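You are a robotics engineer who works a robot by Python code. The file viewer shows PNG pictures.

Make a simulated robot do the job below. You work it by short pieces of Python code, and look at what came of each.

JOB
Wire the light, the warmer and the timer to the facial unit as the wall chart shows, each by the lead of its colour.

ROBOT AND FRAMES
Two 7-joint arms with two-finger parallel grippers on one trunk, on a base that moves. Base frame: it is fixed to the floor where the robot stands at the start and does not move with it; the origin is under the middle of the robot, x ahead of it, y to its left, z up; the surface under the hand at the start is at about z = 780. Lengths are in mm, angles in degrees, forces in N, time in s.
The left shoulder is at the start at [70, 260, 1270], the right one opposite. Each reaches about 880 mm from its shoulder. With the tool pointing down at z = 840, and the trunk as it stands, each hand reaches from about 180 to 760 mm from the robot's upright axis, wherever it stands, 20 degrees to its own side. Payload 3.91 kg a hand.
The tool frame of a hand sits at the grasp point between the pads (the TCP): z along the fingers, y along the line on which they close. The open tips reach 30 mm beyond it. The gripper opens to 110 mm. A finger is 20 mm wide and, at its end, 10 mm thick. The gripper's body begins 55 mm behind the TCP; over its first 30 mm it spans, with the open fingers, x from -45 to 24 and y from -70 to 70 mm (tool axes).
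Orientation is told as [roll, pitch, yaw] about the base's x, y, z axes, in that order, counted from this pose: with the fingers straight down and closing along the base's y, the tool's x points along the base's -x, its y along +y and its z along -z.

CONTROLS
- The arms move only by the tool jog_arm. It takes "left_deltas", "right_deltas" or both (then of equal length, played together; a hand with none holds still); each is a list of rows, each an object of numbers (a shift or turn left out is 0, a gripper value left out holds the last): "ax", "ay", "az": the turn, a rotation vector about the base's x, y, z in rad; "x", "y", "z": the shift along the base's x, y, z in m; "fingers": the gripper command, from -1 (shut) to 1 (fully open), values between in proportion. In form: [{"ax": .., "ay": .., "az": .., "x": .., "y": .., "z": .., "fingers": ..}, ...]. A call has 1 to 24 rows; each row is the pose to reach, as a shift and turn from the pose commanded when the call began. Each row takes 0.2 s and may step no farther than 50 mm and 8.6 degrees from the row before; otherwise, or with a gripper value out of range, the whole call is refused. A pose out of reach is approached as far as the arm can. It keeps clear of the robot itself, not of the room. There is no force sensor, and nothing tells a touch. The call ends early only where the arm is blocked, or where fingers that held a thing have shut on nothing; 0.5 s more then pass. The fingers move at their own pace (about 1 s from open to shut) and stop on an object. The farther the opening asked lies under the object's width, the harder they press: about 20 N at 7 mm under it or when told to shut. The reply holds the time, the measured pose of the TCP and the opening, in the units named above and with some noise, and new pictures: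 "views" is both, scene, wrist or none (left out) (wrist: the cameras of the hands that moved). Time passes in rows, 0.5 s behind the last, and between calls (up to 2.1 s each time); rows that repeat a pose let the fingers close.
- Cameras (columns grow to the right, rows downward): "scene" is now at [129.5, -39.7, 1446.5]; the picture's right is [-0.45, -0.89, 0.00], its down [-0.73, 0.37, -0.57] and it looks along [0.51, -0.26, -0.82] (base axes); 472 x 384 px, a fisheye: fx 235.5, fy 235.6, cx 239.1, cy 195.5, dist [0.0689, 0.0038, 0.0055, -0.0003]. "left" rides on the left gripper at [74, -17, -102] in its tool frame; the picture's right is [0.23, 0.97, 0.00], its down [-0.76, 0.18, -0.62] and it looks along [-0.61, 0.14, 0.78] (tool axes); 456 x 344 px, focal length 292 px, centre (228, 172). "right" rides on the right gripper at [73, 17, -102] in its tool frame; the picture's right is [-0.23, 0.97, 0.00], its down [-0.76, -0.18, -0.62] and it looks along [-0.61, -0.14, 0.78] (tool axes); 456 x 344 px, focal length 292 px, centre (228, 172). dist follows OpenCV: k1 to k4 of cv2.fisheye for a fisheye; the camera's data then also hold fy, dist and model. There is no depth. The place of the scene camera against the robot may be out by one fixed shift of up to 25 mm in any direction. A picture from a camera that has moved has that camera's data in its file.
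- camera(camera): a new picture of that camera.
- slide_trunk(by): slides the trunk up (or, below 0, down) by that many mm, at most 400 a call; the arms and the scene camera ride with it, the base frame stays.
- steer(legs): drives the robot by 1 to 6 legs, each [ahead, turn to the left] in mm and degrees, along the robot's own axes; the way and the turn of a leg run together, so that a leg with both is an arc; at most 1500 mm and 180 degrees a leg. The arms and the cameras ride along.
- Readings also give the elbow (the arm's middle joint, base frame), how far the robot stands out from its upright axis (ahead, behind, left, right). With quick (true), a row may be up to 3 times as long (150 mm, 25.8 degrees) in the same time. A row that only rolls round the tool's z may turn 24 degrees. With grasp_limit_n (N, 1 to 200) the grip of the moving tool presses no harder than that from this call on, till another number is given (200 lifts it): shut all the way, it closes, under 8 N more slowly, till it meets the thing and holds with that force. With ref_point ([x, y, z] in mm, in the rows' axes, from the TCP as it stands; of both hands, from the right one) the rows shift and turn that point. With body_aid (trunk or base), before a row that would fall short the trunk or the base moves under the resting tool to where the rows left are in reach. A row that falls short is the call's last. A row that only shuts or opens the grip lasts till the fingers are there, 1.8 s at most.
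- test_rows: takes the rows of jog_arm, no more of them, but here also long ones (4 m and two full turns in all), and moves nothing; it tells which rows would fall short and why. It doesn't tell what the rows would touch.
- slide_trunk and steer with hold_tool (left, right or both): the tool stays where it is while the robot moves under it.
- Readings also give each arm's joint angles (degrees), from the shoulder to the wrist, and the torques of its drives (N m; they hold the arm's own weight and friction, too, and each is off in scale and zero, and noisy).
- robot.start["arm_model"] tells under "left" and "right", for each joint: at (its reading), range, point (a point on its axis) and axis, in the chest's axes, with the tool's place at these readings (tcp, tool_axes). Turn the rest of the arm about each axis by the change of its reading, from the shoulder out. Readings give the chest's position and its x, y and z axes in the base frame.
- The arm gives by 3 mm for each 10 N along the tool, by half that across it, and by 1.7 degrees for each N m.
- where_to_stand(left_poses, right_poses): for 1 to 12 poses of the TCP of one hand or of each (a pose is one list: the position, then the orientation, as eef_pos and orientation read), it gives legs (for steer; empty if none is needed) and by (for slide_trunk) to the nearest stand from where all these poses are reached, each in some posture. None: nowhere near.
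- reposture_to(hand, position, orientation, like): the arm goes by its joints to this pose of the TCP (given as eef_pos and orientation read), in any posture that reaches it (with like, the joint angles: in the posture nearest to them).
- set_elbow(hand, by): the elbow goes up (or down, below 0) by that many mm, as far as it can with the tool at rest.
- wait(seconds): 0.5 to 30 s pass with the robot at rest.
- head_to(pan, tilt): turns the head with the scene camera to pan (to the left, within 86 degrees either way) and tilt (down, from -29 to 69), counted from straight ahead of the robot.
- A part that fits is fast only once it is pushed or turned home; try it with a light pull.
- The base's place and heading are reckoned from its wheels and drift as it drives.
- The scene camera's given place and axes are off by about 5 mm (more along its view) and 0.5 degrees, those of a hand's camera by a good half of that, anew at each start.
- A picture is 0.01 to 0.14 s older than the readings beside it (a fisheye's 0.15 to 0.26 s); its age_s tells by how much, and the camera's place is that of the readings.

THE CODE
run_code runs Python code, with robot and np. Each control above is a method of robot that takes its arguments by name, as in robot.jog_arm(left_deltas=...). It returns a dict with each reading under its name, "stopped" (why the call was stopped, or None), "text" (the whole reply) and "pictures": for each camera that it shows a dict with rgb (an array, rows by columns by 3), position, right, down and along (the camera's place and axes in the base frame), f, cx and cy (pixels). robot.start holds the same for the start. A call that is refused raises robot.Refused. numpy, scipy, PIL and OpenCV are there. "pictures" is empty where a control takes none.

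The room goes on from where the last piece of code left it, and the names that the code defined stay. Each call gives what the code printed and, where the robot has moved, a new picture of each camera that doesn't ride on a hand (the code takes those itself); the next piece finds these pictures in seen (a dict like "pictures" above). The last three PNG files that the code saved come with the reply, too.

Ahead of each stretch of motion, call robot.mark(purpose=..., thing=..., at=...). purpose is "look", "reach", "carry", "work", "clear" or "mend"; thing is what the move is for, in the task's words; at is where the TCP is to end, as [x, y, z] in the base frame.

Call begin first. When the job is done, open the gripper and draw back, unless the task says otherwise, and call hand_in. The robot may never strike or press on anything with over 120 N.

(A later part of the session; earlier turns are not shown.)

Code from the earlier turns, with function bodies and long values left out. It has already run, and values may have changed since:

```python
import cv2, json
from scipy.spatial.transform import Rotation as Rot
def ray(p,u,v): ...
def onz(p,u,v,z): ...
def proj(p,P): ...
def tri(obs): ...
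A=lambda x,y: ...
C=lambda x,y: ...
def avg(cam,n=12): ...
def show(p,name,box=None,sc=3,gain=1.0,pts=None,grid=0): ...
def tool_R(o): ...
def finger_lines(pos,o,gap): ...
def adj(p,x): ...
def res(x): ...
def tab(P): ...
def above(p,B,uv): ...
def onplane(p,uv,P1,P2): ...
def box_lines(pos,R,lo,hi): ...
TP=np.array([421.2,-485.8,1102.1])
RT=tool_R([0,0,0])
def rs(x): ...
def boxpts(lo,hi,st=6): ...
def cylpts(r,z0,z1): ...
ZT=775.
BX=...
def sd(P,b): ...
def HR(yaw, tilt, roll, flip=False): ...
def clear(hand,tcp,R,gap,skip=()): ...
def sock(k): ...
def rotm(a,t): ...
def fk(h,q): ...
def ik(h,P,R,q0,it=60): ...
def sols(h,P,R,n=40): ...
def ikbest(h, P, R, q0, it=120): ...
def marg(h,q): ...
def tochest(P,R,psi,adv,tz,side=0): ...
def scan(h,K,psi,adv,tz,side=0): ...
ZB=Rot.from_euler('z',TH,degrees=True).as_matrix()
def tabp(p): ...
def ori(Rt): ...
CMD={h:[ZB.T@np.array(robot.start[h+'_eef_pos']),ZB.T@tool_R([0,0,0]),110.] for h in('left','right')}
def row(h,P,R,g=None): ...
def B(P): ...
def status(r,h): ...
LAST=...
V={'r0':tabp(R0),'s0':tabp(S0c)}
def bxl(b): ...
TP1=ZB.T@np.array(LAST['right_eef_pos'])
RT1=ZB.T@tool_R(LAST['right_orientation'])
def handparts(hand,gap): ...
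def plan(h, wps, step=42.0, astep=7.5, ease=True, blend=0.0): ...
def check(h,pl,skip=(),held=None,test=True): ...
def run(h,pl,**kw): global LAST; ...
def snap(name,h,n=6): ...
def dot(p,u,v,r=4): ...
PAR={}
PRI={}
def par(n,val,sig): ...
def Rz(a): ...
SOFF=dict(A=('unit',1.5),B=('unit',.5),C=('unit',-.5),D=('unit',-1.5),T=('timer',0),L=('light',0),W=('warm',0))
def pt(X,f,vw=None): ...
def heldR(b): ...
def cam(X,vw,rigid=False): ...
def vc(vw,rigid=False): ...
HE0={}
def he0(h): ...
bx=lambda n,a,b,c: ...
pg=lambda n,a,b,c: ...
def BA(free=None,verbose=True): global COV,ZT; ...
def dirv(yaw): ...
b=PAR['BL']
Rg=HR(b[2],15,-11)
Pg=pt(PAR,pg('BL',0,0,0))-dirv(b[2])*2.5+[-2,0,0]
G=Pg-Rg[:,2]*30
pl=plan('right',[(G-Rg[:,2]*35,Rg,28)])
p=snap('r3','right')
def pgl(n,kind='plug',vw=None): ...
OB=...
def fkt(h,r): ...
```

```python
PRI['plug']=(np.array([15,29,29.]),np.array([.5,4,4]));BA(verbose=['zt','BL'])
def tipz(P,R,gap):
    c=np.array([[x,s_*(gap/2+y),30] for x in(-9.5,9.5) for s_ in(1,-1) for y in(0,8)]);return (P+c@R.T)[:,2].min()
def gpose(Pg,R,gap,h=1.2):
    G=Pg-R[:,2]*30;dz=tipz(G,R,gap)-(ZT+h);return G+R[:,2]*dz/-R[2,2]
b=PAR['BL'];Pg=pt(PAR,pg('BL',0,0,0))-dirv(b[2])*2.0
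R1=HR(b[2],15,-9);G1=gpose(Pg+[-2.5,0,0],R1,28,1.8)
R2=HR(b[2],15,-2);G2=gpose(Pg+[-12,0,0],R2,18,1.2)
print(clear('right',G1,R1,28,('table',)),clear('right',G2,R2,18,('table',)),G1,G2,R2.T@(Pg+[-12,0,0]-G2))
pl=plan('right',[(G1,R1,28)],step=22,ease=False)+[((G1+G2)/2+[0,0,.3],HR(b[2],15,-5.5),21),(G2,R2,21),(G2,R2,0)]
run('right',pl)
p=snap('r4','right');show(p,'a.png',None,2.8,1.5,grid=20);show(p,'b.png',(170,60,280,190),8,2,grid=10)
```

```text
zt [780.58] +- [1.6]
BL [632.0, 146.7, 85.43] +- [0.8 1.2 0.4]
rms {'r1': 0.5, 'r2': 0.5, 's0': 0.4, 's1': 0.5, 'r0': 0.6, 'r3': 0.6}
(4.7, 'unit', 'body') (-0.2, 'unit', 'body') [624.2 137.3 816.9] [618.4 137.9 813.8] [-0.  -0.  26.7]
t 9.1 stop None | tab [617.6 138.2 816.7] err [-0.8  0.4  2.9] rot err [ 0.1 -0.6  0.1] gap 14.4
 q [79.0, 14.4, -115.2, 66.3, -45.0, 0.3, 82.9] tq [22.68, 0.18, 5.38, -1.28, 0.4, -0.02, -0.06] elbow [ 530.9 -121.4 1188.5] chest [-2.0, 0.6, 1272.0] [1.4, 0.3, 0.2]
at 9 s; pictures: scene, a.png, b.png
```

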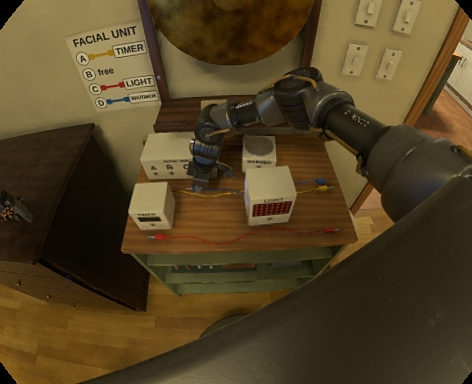

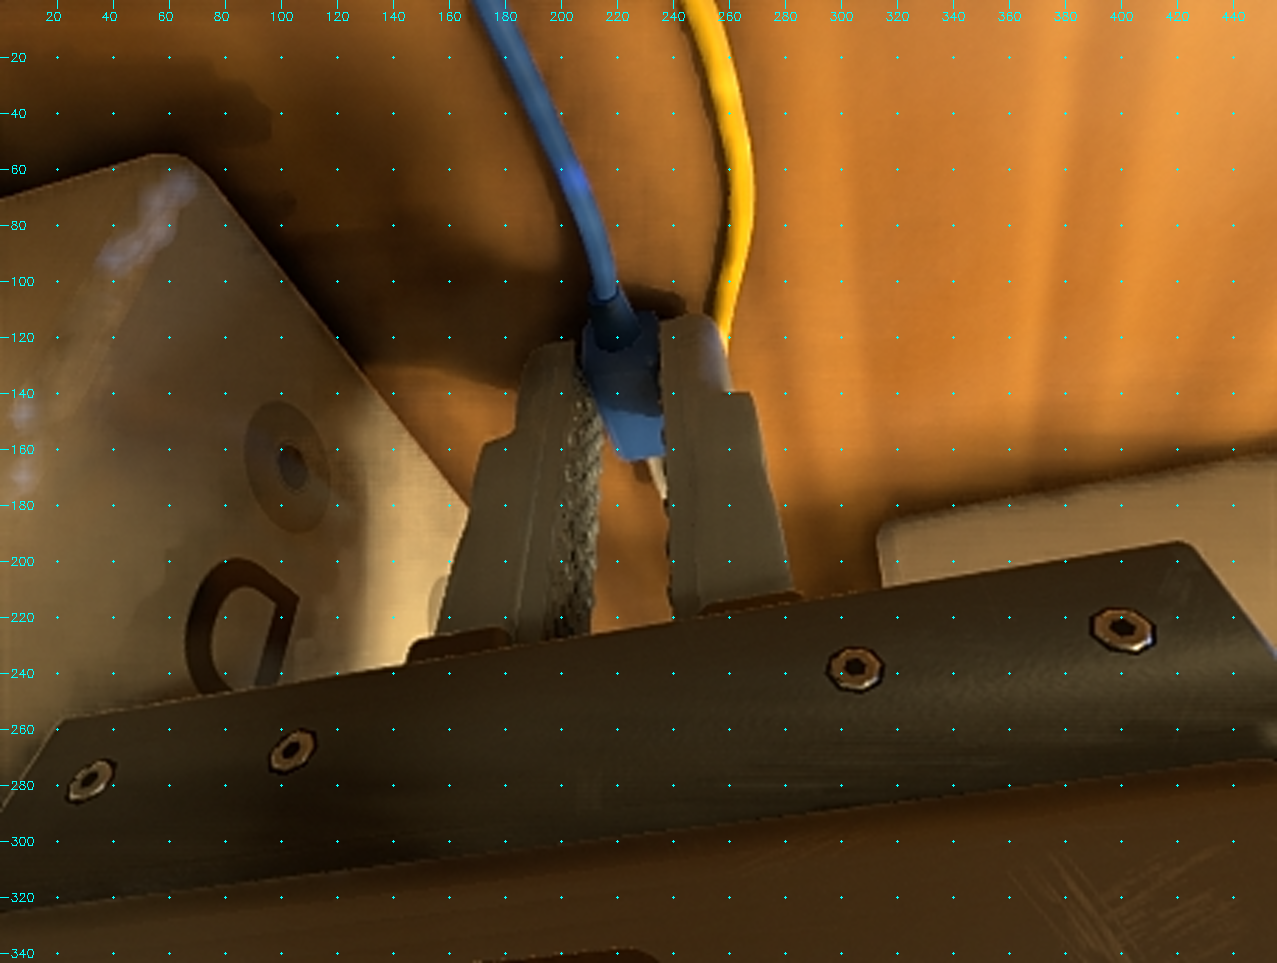

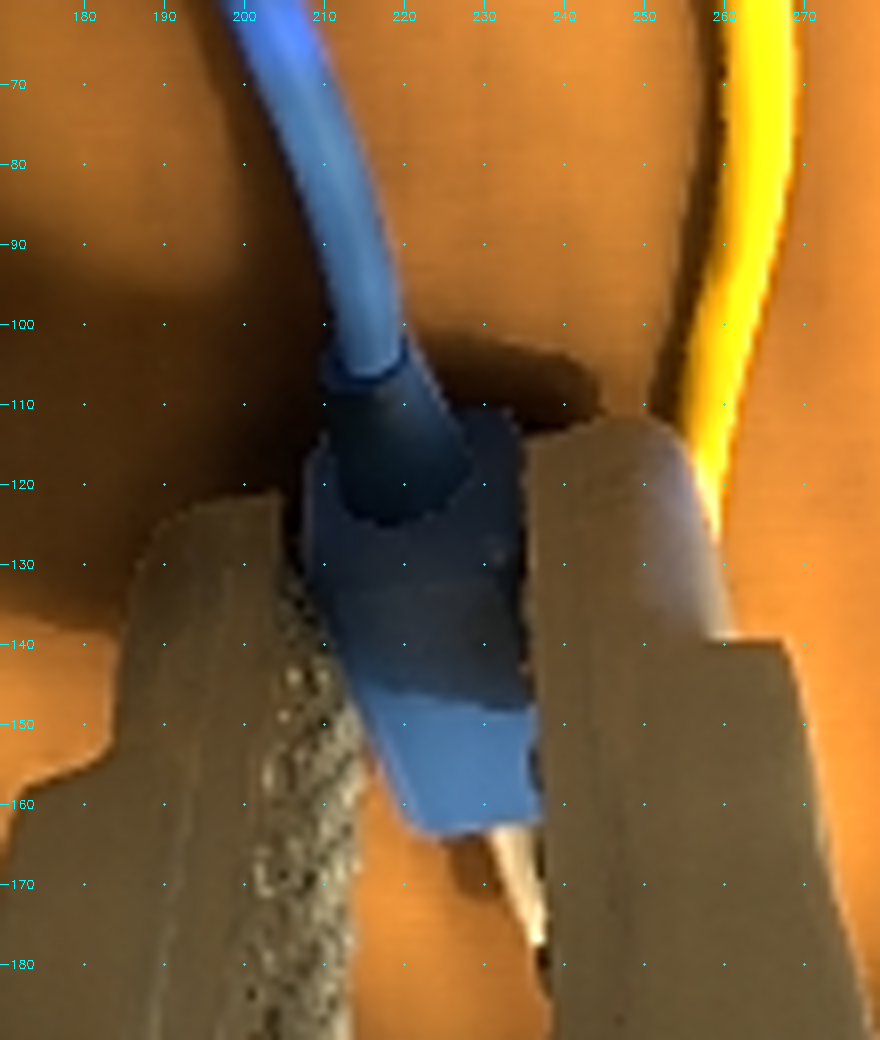

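```python
def safe(h,pl,skip=(),held=None,lim=3,first=0):
    c=sorted((clear(h,P,R,held or g,skip),i) for i,(P,R,g) in enumerate(pl) if i>=first);print('rows',len(pl),'min clear',c[:3])
    sub=pl if len(pl)<=24 else [pl[int(round(i))] for i in np.linspace(0,len(pl)-1,24)]
    t=robot.test_rows(**{h+'_deltas':[row(h,P,R) for P,R,g in sub]})['text'];print(t)
    return c[0][0][0]>=lim and 'every row' in t
par('hBL',[0,0,29,15,0,0],[5,.4,5,2,.7,1])
hd=lambda n,a,b_,c:('held',n,a,b_,c)
OB+=[('r4',hd('hBL',-1,0,1),221,131,1),('r4',hd('hBL',1,0,1),231.5,163,.6),('r4',('fin',1,-1),204.6,120.8,.5),('r4',('fin',1,1),235,114,.5),('r4','D',103.8,166.2,.6)]
par('n_r4',[0]*6,[.7,.7,.7,.1,.1,.1])
BA(verbose=['hBL','unit','zt']);print(PAR['n_r4'],pt(PAR,hd('hBL',0,0,0),'r4'),pt(PAR,hd('hBL',2,0,0),'r4'),pt(PAR,'D'))
def tipt(n):
    b=PAR[n];return b[:3]+heldR(b)@[PAR['plug'][1]/2+PAR['plug'][2],0,0]
def ins(n,k,depth,roll=0,off=(0,0,0),yaw=None):
    b=PAR[n];yw=PAR[SOFF[k][0]][2] if yaw is None else yaw
    R=(Rot.from_euler('z',yw,degrees=True)*Rot.from_euler('x',roll,degrees=True)).as_matrix()@heldR(b).T
    return pt(PAR,k)+dirv(yw)*depth+np.array(off)-R@tipt(n),R
P1,R1=ins('hBL','D',-16,0,(0,16,0))
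print(P1,[clear('right',*ins('hBL','D',d),16,('unit',)) for d in(0,30,33)])
pl=plan('right',[(CMD['right'][0]+[-14,0,20],HR(75,15,-4),None),(P1+[-8,0,0],HR(25,15,0),None),(P1,R1,None)],blend=1)
robot.mark(purpose='carry',thing='plug of the blue lead to socket D',at=B(ins('hBL','D',0)[0]))
if safe('right',pl,held=16):
    run('right',pl);p=snap('r5','right')
    show(vc('r5'),'a.png',None,2.8,1.3,pts=[pt(PAR,k) for k in 'BCD'],grid=20);show(p,'b.png',(170,80,280,230),8,1.5,grid=10)
```

```text
zt [780.8] +- [1.5]
unit [673.95, 210.75, -2.0, 256.45, 137.11, 107.85] +- [0.9 1.3 0.2 1.6 1.5 1.5]
hBL [-3.23, -0.03, 30.35, 16.34, -0.28, 0.02] +- [1.7 0.3 2.5 1.4 0.6 1. ]
rms {'r1': 0.5, 'r2': 0.5, 's0': 0.4, 's1': 0.5, 'r0': 0.6, 'r3': 0.6, 'r4': 0.6}
[ 0.3 -0.2  0.1 -0.  -0.  -0. ] [619.7 149.1 788.3] [623.5 193.4 787.3] [670.8 121.1 815.8]
[598.8 139.6 844. ] [(31.9, 'table', 'fing'), (23.6, 'unit', 'rail'), (21.4, 'unit', 'rail')]
rows 13 min clear [((7.9, 'table', 'fing'), 0), ((17.1, 'unit', 'rail'), 1), ((22.4, 'table', 'fing'), 2)]
every row is in reach
t 12.2 stop None | tab [599.  139.5 843.3] err [ 0.2 -0.1 -0.7] rot err [ 0.   0.  -0.2] gap 14.4
 q [72.8, 8.5, -93.3, 66.8, -75.7, -29.6, 172.6] tq [24.21, -1.29, 6.8, 1.06, 0.22, -0.21, -0.05] elbow [ 508.3  -83.2 1158.8] chest [0.1, -0.7, 1270.4] [1.4, 0.3, 0.2]
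at 12 s; pictures: scene, a.png, b.png
```

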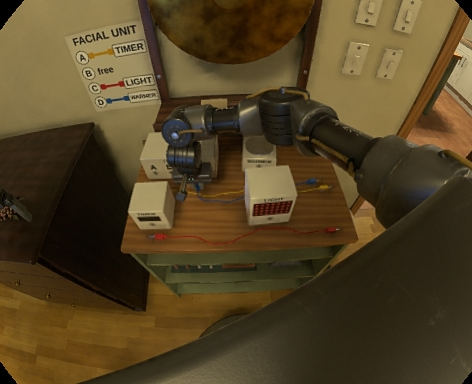

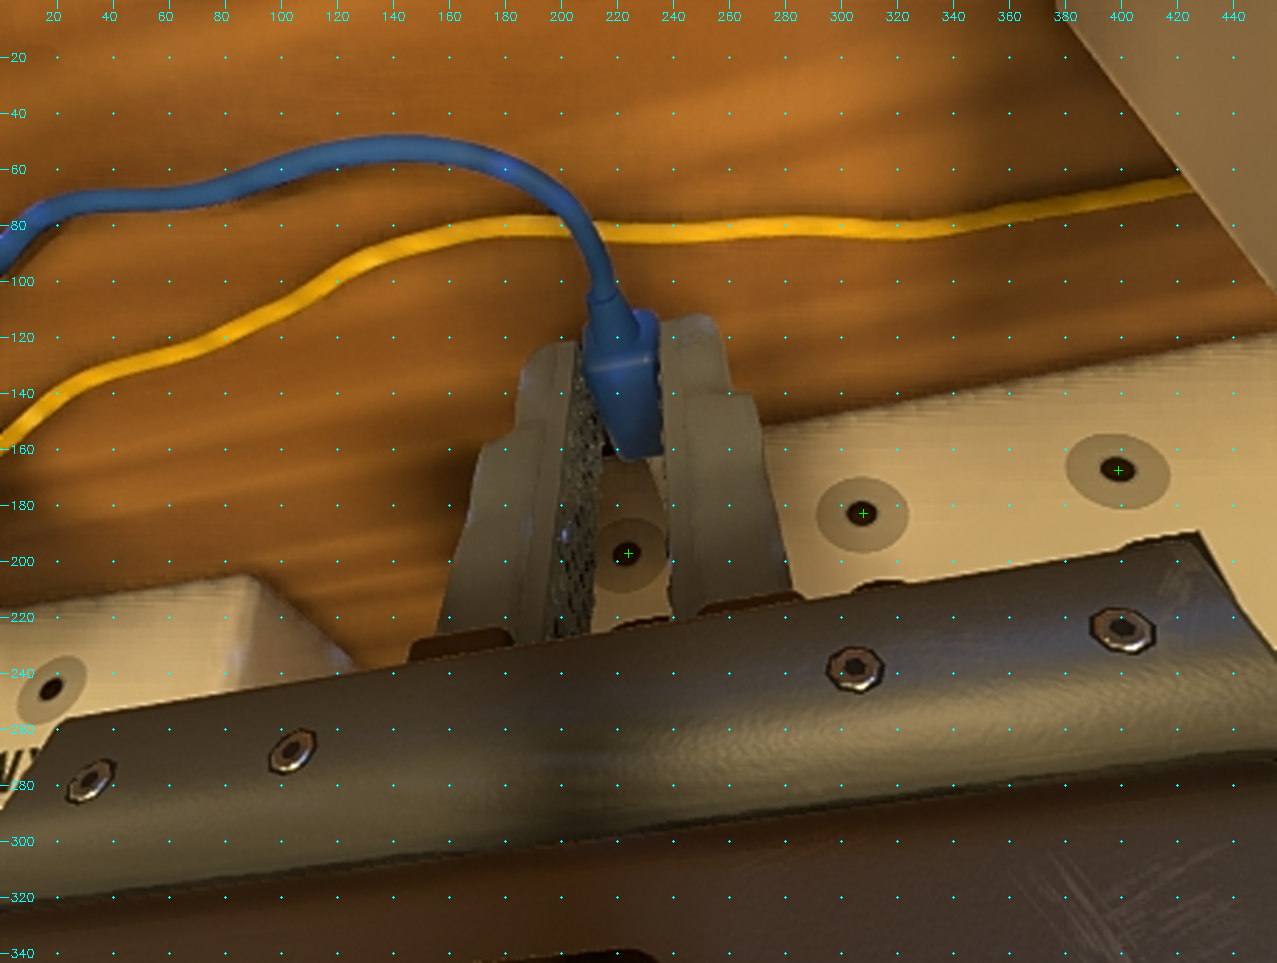

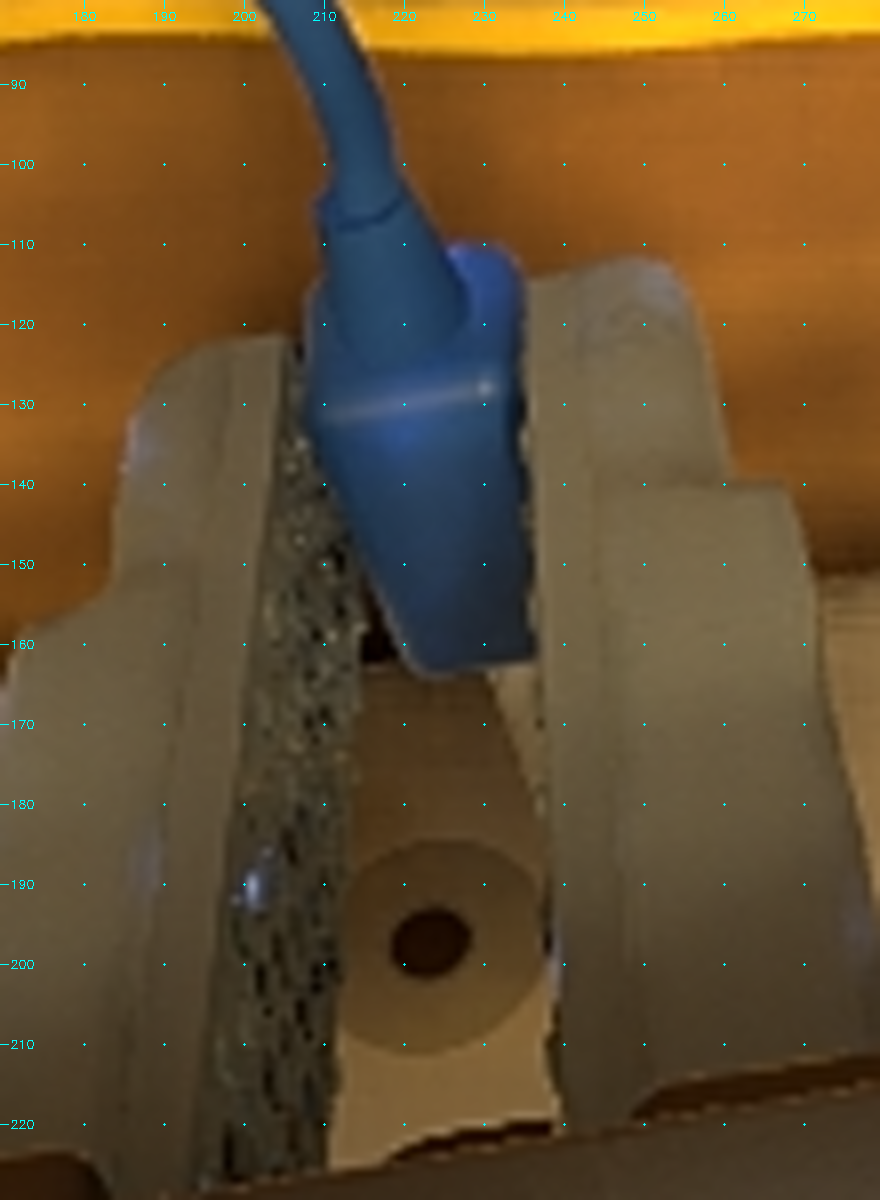

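```python
def toolpose(X,vw):
    p=V[vw];c=cam(X,vw);x=X['he_'+p['hand']];M=np.array([c['right'],c['down'],c['along']]).T@Rot.from_rotvec(np.radians(x[3:])).as_matrix().T
    o=c['position']-M@x[:3];o0,M0=HE0[p['hand']];R=M@M0.T;return o-R@o0,R
def heldw(X,n,a,vw):
    P,R=toolpose(X,vw);b=X[n];w,l,pn=X['plug'];return P+R@(b[:3]+heldR(b)@[l/2+pn if a==2 else a*l/2,0,0])
_proj0=proj;_pt0=pt
class Z_(float):pass
def pt(X,f,vw=None):
    if not isinstance(f,str) and f[0]=='flat':return Z_(heldw(X,f[1],f[2],vw)[2]-X['zt'][0]-X['plug'][0]/2)
    return _pt0(X,f,vw)
def proj(p,P):
    return np.array([float(P),0.]) if isinstance(P,Z_) else _proj0(p,P)
def newview(vw):par('n_'+vw,[0]*6,[.7,.7,.7,.1,.1,.1])
newview('r5');he0('right')
for k in 'TLW':par('d'+k,[0,0,0],[1,1.5,1])
OB+=[('r4',('flat','hBL',-1),0,0,.2),('r4',('flat','hBL',2),0,0,.3)]
OB+=[('r5',k,*dot(V['r5'],*uv,8),.3) for k,uv in dict(D=(223,197),C=(307,183),B=(399,167),W=(18,245)).items()]
OB+=[('r5',hd('hBL',-1,0,1),221,130,.6),('r5',bx('warm',0,1,0),89,205,1.5)]
BA();print(PAR['n_r5'])
print(toolpose(PAR,'r5')[0],CMD['right'][0],heldw(PAR,'hBL',2,'r5'),pt(PAR,'D'))
def pinl(n,vw,r=2.5):
    v=V[vw];b=PAR[n];w,l,pn=PAR['plug'];W=lambda a,y:v['tcp']+v['R']@(b[:3]+heldR(b)@[a,y,0])
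    return [[W(l/2,-r),W(l/2+pn,-r),W(l/2+pn,r),W(l/2,r)]]
show(vc('r4',True),'a.png',(190,90,260,200),10,2,pts=pgl('hBL','held','r4')+pinl('hBL','r4'))
```

```text
he_right [1.47, -2.92, -8.64, 0.17, 0.08, 0.09] +- [0.4 0.5 0.7 0.1 0.1 0.1]
he_left [0.0, 0.0, 0.0, 0.0, 0.0, 0.0] +- [3.  3.  5.  0.3 0.3 0.3]
sc [4.19, -1.77, 0.53, -0.13, 0.37, 0.0] +- [2.1 2.5 2.  0.2 0.2 0.2]
zt [781.08] +- [1.1]
unit [673.56, 210.6, -1.97, 256.27, 136.89, 107.68] +- [0.7 0.7 0.2 1.4 1.4 1.5]
timer [468.76, 276.72, 0.27, 108.32, 109.23, 106.19] +- [0.9 1.2 0.4 1.4 1.  1.1]
light [474.35, -82.85, 3.25, 127.21, 108.67, 148.38] +- [1.2 1.  0.6 1.6 1.6 1.9]
warm [687.03, -69.83, -4.88, 118.83, 127.09, 71.35] +- [1.1 0.9 0.5 1.3 1.8 1.7]
sk [34.87, 59.76] +- [0.6 0.2]
plug [14.78, 27.7, 30.5] +- [0.4 0.3 0.4]
fin [9.55, 1.0, 29.92] +- [0.1 0.1 0.6]
BL [631.38, 146.53, 85.5] +- [0.6 0.7 0.4]
YL [623.63, 312.01, 85.64] +- [0.8 1.3 0.8]
RL [441.54, 256.05, 89.82] +- [0.8 1.1 1. ]
BR [634.52, -294.94, -90.31] +- [1.2 1.  1.5]
YR [601.44, -295.21, -84.11] +- [1.2 1.  1.3]
RR [436.29, -276.13, -90.87] +- [2.6 2.1 4.3]
hBL [-3.41, 0.06, 30.56, 15.25, -0.45, -0.05] +- [0.8 0.3 1.2 0.4 0.6 1. ]
dT [0.18, -0.5, 0.01] +- [0.9 1.1 1. ]
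dL [0.11, 0.48, 0.03] +- [0.9 1.1 1. ]
dW [-0.32, 0.19, -0.34] +- [0.8 1.  0.6]
rms {'r1': 0.5, 'r2': 0.5, 's0': 0.4, 's1': 0.5, 'r0': 0.6, 'r3': 0.6, 'r4': 0.5, 'r5': 0.3}
[ 0.2  0.1 -0.1  0.   0.  -0. ]
[599.7 139.1 843. ] [598.8 139.6 844. ] [655.9 136.9 815.5] [670.5 121.  816. ]
at 12 s; pictures: a.png
```

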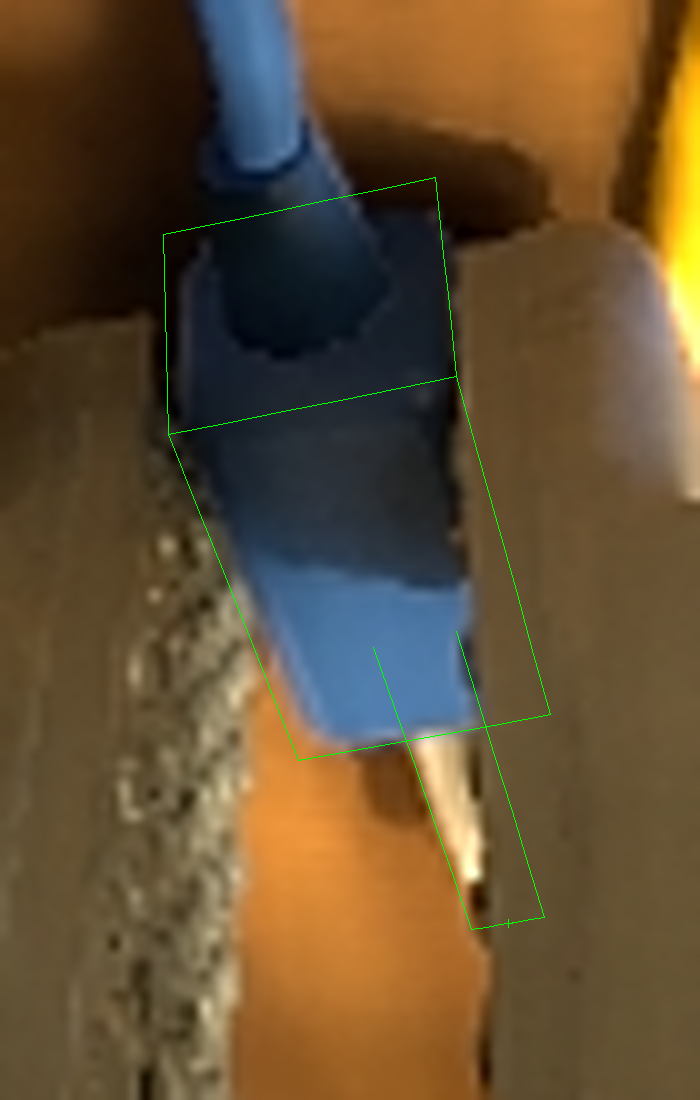

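```python
def insc(n,k,vw,depth,off=(0,0,0)):
    # commanded pose that puts the tip at this depth, from view vw (pure shift)
    P,R,_=V[vw]['cmd'];d=pt(PAR,k)+dirv(PAR[SOFF[k][0]][2])*depth+np.array(off)-heldw(PAR,n,2,vw)
    if 'odo' in V[vw]:d=Rz(-PAR[V[vw]['odo']][2])@d
    return (P+d,R,0.)
off=(0,-.3,.2)
pl=[insc('hBL','D','r5',-10,(0,5,0))]+[insc('hBL','D','r5',d,off) for d in(-5,-2,1,4,8)]
robot.mark(purpose='work',thing='plug of the blue lead into socket D',at=B(insc('hBL','D','r5',31)[0]))
if safe('right',pl,held=16,skip=('unit',)):
    run('right',pl);p=snap('r6','right')
    show(vc('r6'),'a.png',(150,80,430,230),5,1.5,pts=[pt(PAR,k) for k in 'BCD'],grid=10)
```

```text
rows 6 min clear [((32.1, 'table', 'fing'), 0), ((32.3, 'table', 'fing'), 1), ((32.3, 'table', 'fing'), 2)]
every row is in reach
t 13.6 stop None | tab [622.  123.1 843.2] err [ 0.6  0.  -1.5] rot err [-0.1  0.1 -0.2] gap 14.0
 q [73.1, 10.9, -93.1, 65.4, -74.1, -28.5, 168.5] tq [25.39, -1.7, 6.73, 1.18, 0.51, -0.33, -0.1] elbow [ 515.5  -98.1 1158.7] chest [-0.1, -0.4, 1270.4] [1.4, 0.3, 0.2]
at 14 s; pictures: scene, a.png
```

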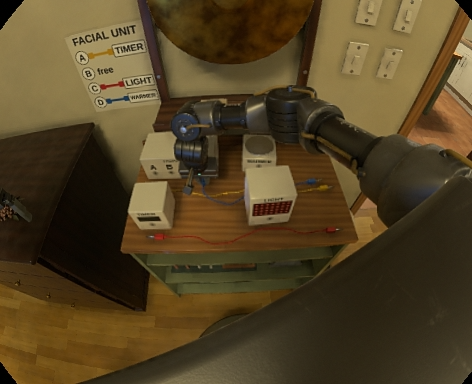

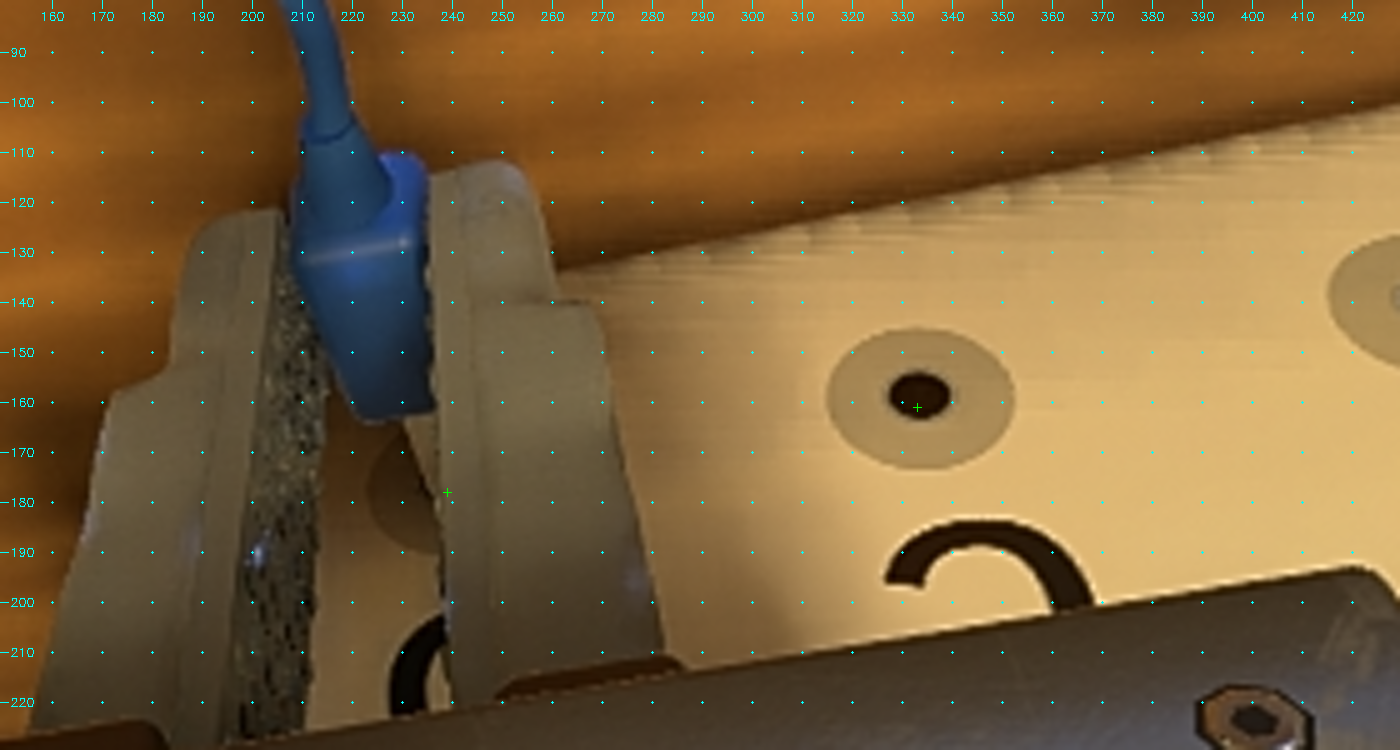

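```python
pl=[insc('hBL','D','r5',d,off) for d in(15,22,28,31,33.5)]
if safe('right',pl,held=16,skip=('unit',)):
    run('right',pl);p=snap('r7','right')
    show(vc('r7'),'a.png',(150,80,430,230),5,1.5,pts=[pt(PAR,k) for k in 'BCD'],grid=10)
def socks(vw,ks,r=9):
    if 'n_'+vw not in PAR:newview(vw)
    for k in ks:
        uv=proj(cam(PAR,vw),pt(PAR,k));d=dot(V[vw],*uv,r);print(vw,k,d,np.array(d)-uv);OB.append((vw,k,*d,.3))
socks('r6','C');socks('r7','C');BA(['n_r6','n_r7'])
for vw in('r6','r7'):print(vw,heldw(PAR,'hBL',2,vw)-pt(PAR,'D'))
```

```text
rows 5 min clear [((22.2, 'unit', 'rail'), 4), ((24.1, 'unit', 'rail'), 3), ((26.4, 'unit', 'rail'), 2)]
every row is in reach
t 14.9 stop None | tab [642.8 122.4 844.8] err [-4.1  0.2  0.1] rot err [-0.2  0.7 -0.4] gap 13.9
 q [73.7, 10.0, -93.1, 59.0, -72.0, -25.7, 162.7] tq [29.96, 0.64, 6.58, -1.02, 1.62, -1.78, -0.22] elbow [ 516.9  -94.  1160.2] chest [-1.8, 0.7, 1269.9] [1.4, 0.3, 0.2]
r6 C (333.47, 158.66) [ 0.5 -2.4]
r7 C (334.86, 136.41) [1.5 1.5]
rms {'r1': 0.5, 'r2': 0.5, 's0': 0.4, 's1': 0.5, 'r0': 0.6, 'r3': 0.6, 'r4': 0.5, 'r5': 0.3, 'r6': 0.3, 'r7': 0.2}
r6 [ 7.2 -1.  -0. ]
r7 [27.  -1.4  1.2]
at 15 s; pictures: scene, a.png
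```

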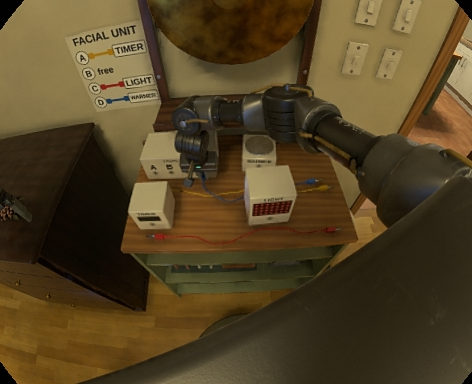

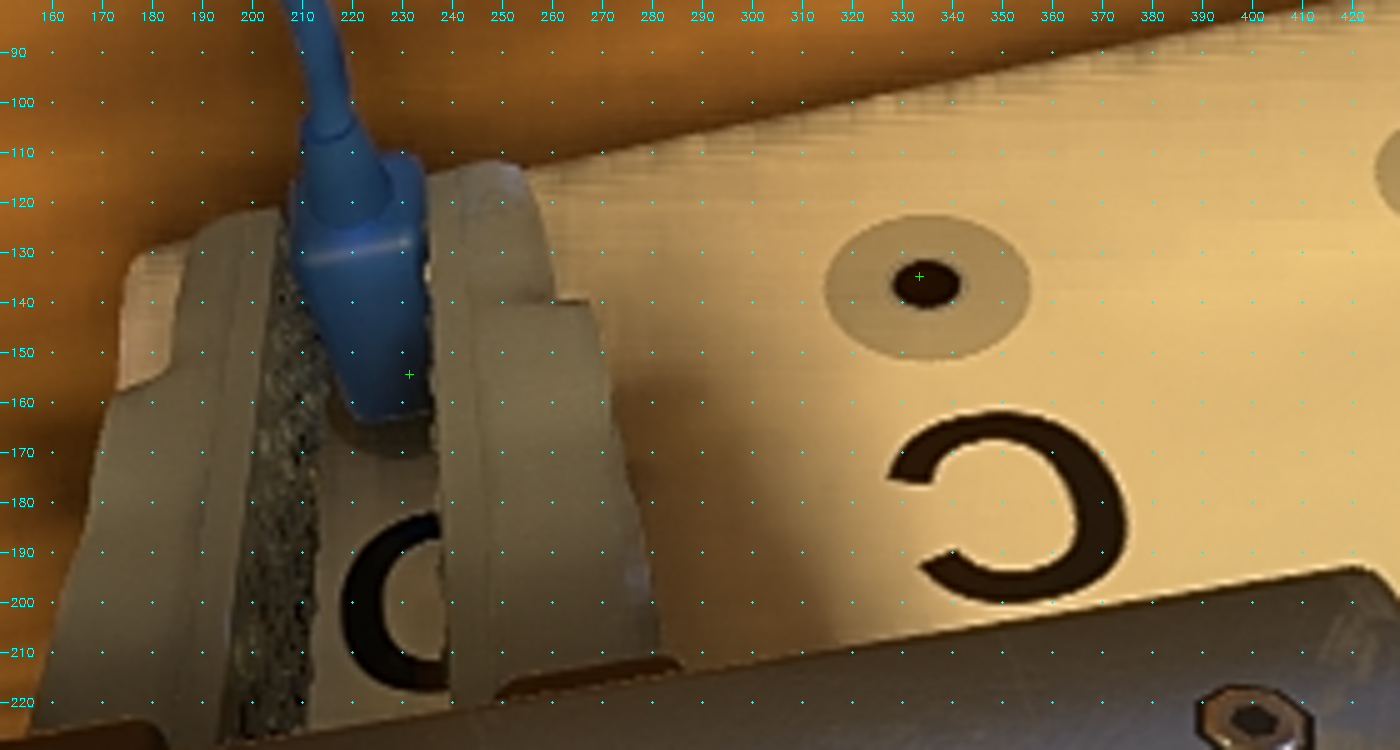

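```python
def force(h,r,tq0):
    p,R,pts,axs=fk(h,r[h+'_joint angles']);p=p+R[:,2]*30;J=np.cross(axs,(p-pts)/1000);dt=np.array(r[h+'_joint torques'])-tq0
    w=1/np.array([1,.6,.5,.4,.15,.1,.1]);F=np.linalg.lstsq(J*w[:,None],dt*w,rcond=None)[0];return ZB.T@np.array(r['chest axes']).T@F
TQ0=np.array([25.39,-1.5,6.73,1.1,0.36,-0.27,-0.07]);print(force('right',LAST,TQ0))
pl=[insc('hBL','D','r5',d,off) for d in(36,38.5,40)]
run('right',pl);p=snap('r8','right');print(force('right',LAST,TQ0))
show(vc('r8'),'a.png',(150,80,430,230),5,1.5,pts=[pt(PAR,k) for k in 'BCD'],grid=10)
socks('r8','C');BA(['n_r8']);print(heldw(PAR,'hBL',2,'r8')-pt(PAR,'D'))
```

```text
[ 8.7  1.9 -0.8]
t 15.8 stop None | tab [646.1 120.7 844.8] err [-7.3 -1.3  0.1] rot err [-0.3  0.9 -0.1] gap 13.9
 q [73.8, 9.7, -93.2, 57.2, -71.7, -24.8, 161.1] tq [33.02, 1.89, 7.21, -1.94, 2.6, -2.69, -0.09] elbow [ 514.6  -92.9 1165.1] chest [-2.2, -0.7, 1270.4] [1.3, 0.3, 0.2]
[13.8  3.4  0.3]
r8 C (335.22, 133.95) [1.  0.1]
rms {'r1': 0.5, 'r2': 0.5, 's0': 0.4, 's1': 0.5, 'r0': 0.6, 'r3': 0.6, 'r4': 0.5, 'r5': 0.3, 'r6': 0.3, 'r7': 0.2, 'r8': 0.1}
[30.9 -1.1 -0.3]
at 16 s; pictures: scene, a.png
```

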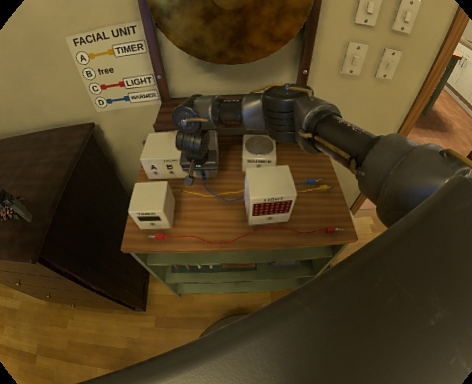

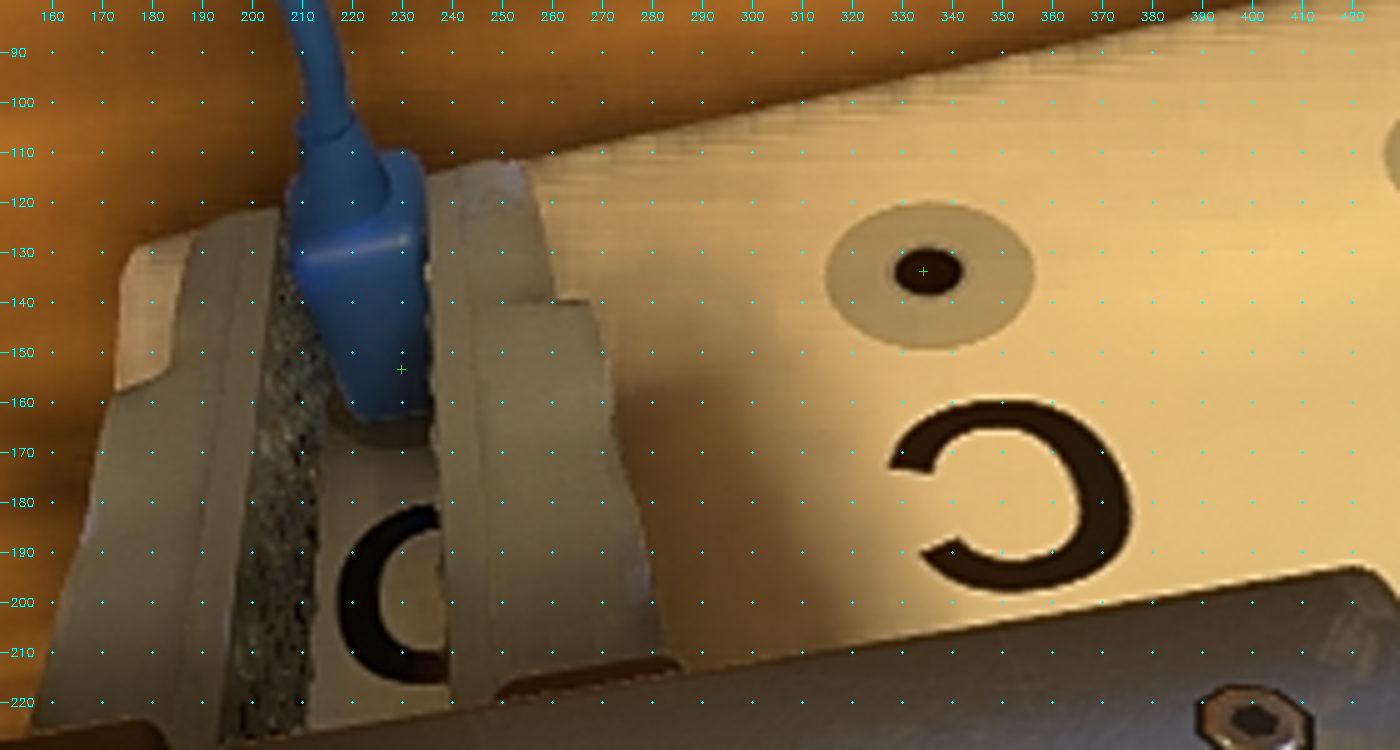

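```python
def shift(a,b,box):
    A_=np.asarray(V[a]['rgb'],np.float32).mean(2);B_=np.asarray(V[b]['rgb'],np.float32).mean(2)
    ys,xs=np.mgrid[box[1]:box[3],box[0]:box[2]].astype(np.float32);t=A_[box[1]:box[3],box[0]:box[2]];t=(t-t.mean())/t.std();best=None
    for dy in np.arange(-8,8.01,.1):
        for dx in np.arange(-3,3.01,.25):
            w=cv2.remap(B_,xs+np.float32(dx),ys+np.float32(dy),cv2.INTER_CUBIC);c=((w-w.mean())/w.std()*t).mean()
            if best is None or c>best[0]:best=(c,dx,dy)
    return np.round(best,2).tolist()
pl=[insc('hBL','D','r5',d,off) for d in(42,44)]
run('right',pl);p=snap('r9','right');print(force('right',LAST,TQ0))
show(vc('r9'),'a.png',(150,80,430,230),5,1.5,pts=[pt(PAR,k) for k in 'BCD'],grid=10)
for a,b_ in(('r7','r8'),('r8','r9')):print('letter',shift(a,b_,(216,176,232,215)),'plug',shift(a,b_,(210,104,232,136)),'C',shift(a,b_,(310,115,380,200)))
```

```text
t 16.5 stop None | tab [650.6 121.6 844. ] err [-6.8 -0.2 -0.7] rot err [-0.4  0.8  0.1] gap 13.9
 q [73.9, 9.5, -93.4, 56.1, -71.3, -24.4, 160.0] tq [33.24, 2.0, 7.3, -1.74, 2.95, -2.65, -0.01] elbow [ 511.   -91.1 1163.4] chest [-2.0, -0.5, 1270.4] [1.4, 0.3, 0.2]
[14.3  4.3 -0.3]
letter [1.0, -0.75, -1.7] plug [0.95, -0.5, -0.2] C [0.99, 0.5, -2.4]
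letter [0.99, -0.5, 0.1] plug [0.96, -0.25, -0.4] C [0.99, 0.0, -1.0]
at 16 s; pictures: scene, a.png
```

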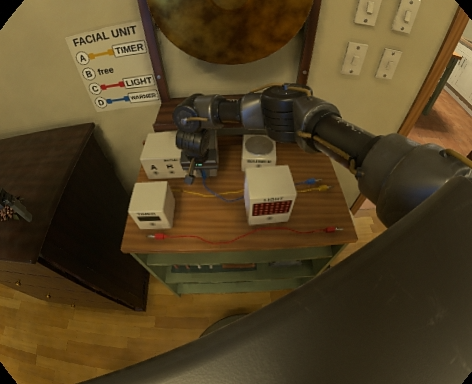

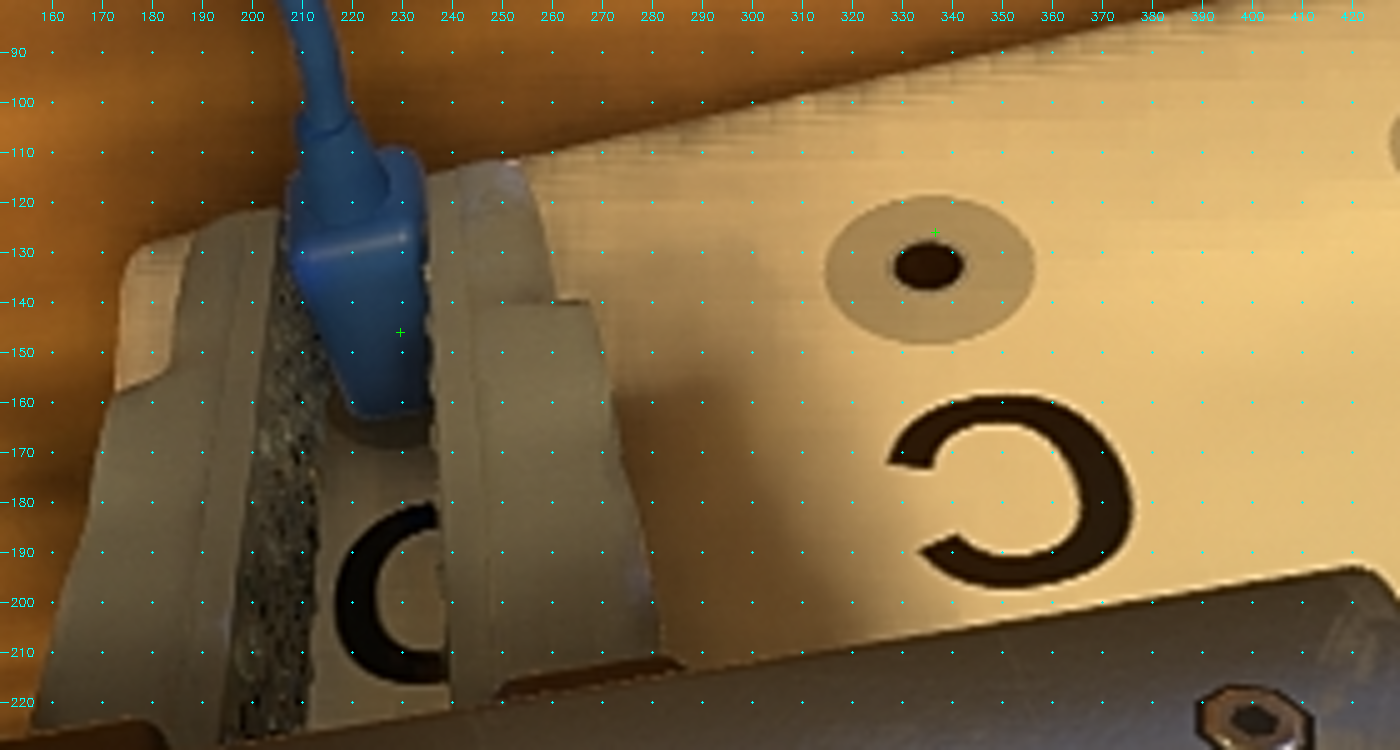

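```python
pl=[insc('hBL','D','r5',d,off) for d in(38,33.7)]
run('right',pl);p=snap('r10','right');print(force('right',LAST,TQ0))
show(vc('r10'),'a.png',(190,90,270,230),8,2.5,grid=10)
for a,b_ in(('r9','r10'),):print('letter',shift(a,b_,(216,176,232,215)),'plug',shift(a,b_,(210,104,232,136)),'C',shift(a,b_,(310,115,380,200)))
```

```text
t 17.1 stop None | tab [650.1 121.6 843.6] err [ 3.  -0.6 -1.1] rot err [-0.4  0.1 -0.1] gap 13.9
 q [73.8, 10.1, -93.1, 58.2, -71.5, -25.9, 161.5] tq [25.24, -3.55, 7.23, 2.38, 1.3, 0.23, -0.06] elbow [ 515.9  -94.9 1165.6] chest [1.0, -0.6, 1270.9] [1.7, 0.3, 0.2]
[-0.5  3.9 -1.7]
letter [0.99, 0.25, 0.3] plug [0.98, 0.0, 0.1] C [1.0, 0.0, 0.1]
at 17 s; pictures: scene, a.png
```

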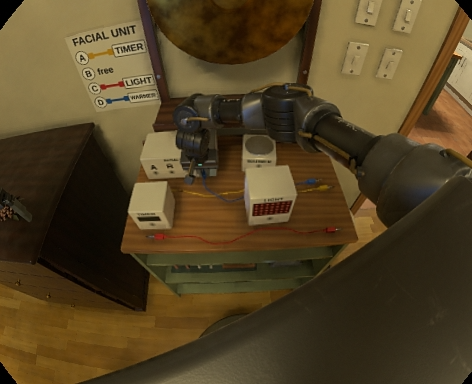

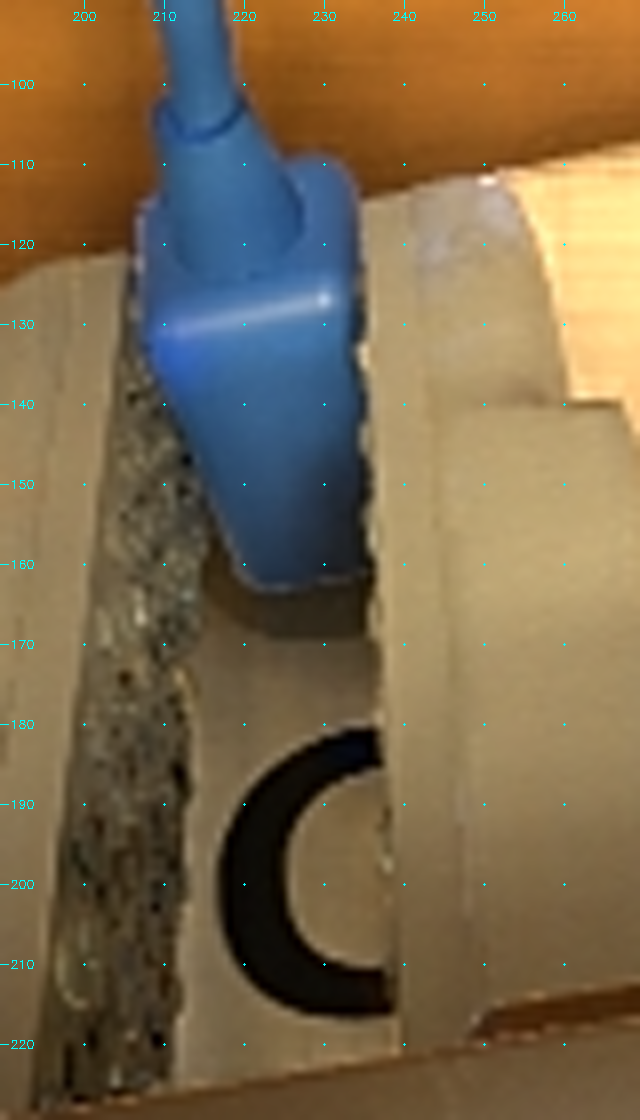

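```python
pl=[insc('hBL','D','r5',31.2,(0,-1,.2))]
run('right',pl);p=snap('r11','right');print(force('right',LAST,TQ0))
for a,b_ in(('r9','r11'),):print('letter',shift(a,b_,(216,176,232,215)),'plug',shift(a,b_,(210,104,232,136)),'C',shift(a,b_,(310,115,380,200)))
show(p,'a.png',None,2.8,1.3,grid=20)
c=vc('r5')
for uv in[(20,139),(100,110),(150,87),(200,81),(280,80),(330,82),(420,66)]:print(onz(c,*uv,ZT+2))
c=vc('r2')
for uv in[(254,95),(254,120),(258,145),(259.5,160)]:print(onz(c,*uv,ZT+2))
```

```text
t 17.5 stop None | tab [649.7 121.7 845. ] err [5.1 0.1 0.3] rot err [-0.1 -0.2 -0.1] gap 13.9
 q [73.7, 10.5, -93.0, 59.4, -71.5, -26.8, 162.3] tq [22.96, -4.39, 7.11, 2.95, 0.22, 1.17, -0.08] elbow [ 517.8  -94.2 1163.9] chest [3.1, -0.7, 1270.8] [1.6, 0.3, 0.2]
[-6.2  1.6 -0.9]
letter [0.99, 0.5, 0.5] plug [0.98, 0.25, 0.1] C [0.99, 0.0, -0.0]
[602.7   0.3 783.1]
[596.4  64.4 783.1]
[589.8 101.1 783.1]
[594.5 129.8 783.1]
[607.6 174.4 783.1]
[618.1 203.1 783.1]
[622.3 253.9 783.1]
[615.5 195.8 783.1]
[620.4 228.5 783.1]
[621.8 268.5 783.1]
[623.9 296.6 783.1]
at 18 s; pictures: scene, a.png
```

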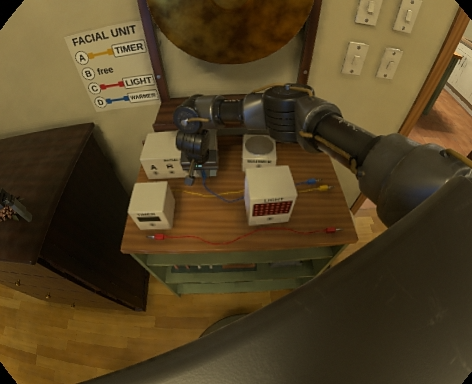

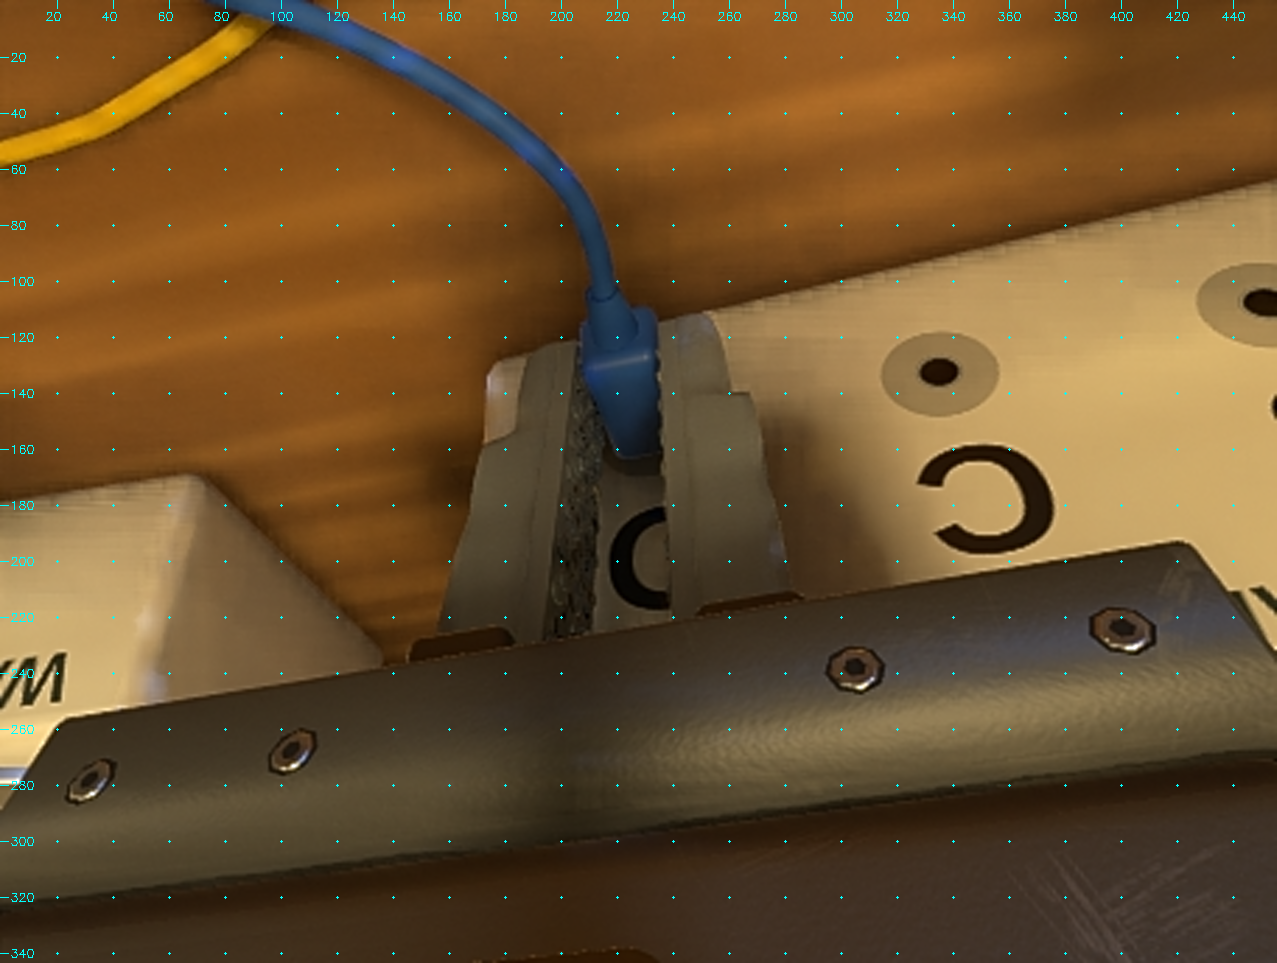

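```python
BX['unit']=(673.5,210.6,-1.5,257,140,ZT,ZT+109)
Pn,Rn,_=insc('hBL','D','r5',35.5,(0,-.6,.2))
Rc1=HR(74,4,0);Pc=np.array([604.5,165,ZT+2]);Gc=gpose(Pc,Rc1,16,.5);print(Gc,clear('right',Gc,Rc1,20,('table',)))
pl0=[(Pn,Rn,26.),(Pn,Rn,26.)]
sv=CMD['right'];CMD['right']=[Pn,Rn,26.]
pl1=plan('right',[(Pn+[-14,0,24],Rn,None),(Gc+[0,-10,50],HR(45,8,0),None),(Gc+[0,0,28],Rc1,20)],blend=1);CMD['right']=sv
if safe('right',pl0+pl1,skip=('unit',)):
    robot.mark(purpose='clear',thing='plug of the blue lead in socket D',at=B(pl1[0][0]))
    run('right',pl0+pl1[:2])
    robot.mark(purpose='reach',thing='yellow lead',at=B(Gc))
    run('right',pl1[2:]);p=snap('r12','right')
    show(vc('r12'),'a.png',None,2.8,1.5,pts=[pt(PAR,k) for k in 'ABCD']+[Pc],grid=20)
```

```text
[603.9 163.  812.2] (8.9, 'unit', 'body')
rows 14 min clear [((14.5, 'unit', 'rail'), 13), ((16.1, 'unit', 'rail'), 12), ((20.3, 'unit', 'rail'), 0)]
every row is in reach
t 18.8 stop None | tab [632.  126.7 867.4] err [0.7 0.7 0.5] rot err [-0.1 -0.2  0. ] gap 26.1
 q [75.3, 11.6, -91.7, 65.3, -74.9, -26.0, 160.9] tq [25.12, -0.64, 6.59, 0.66, 0.26, -0.17, -0.13] elbow [ 518.6 -101.5 1173.2] chest [0.4, 0.1, 1270.1] [1.4, 0.3, 0.2]
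t 21.2 stop None | tab [604.6 163.7 840.1] err [ 0.7  0.6 -0.1] rot err [ 0.1 -0.   0.2] gap 20.3
 q [79.0, 3.9, -106.9, 52.4, -65.2, 1.7, 90.4] tq [25.82, -1.0, 5.38, -0.65, 0.06, 0.02, -0.11] elbow [ 509.   -53.2 1188.3] chest [0.3, -0.4, 1269.9] [1.4, 0.3, 0.2]
at 21 s; pictures: scene, a.png
```

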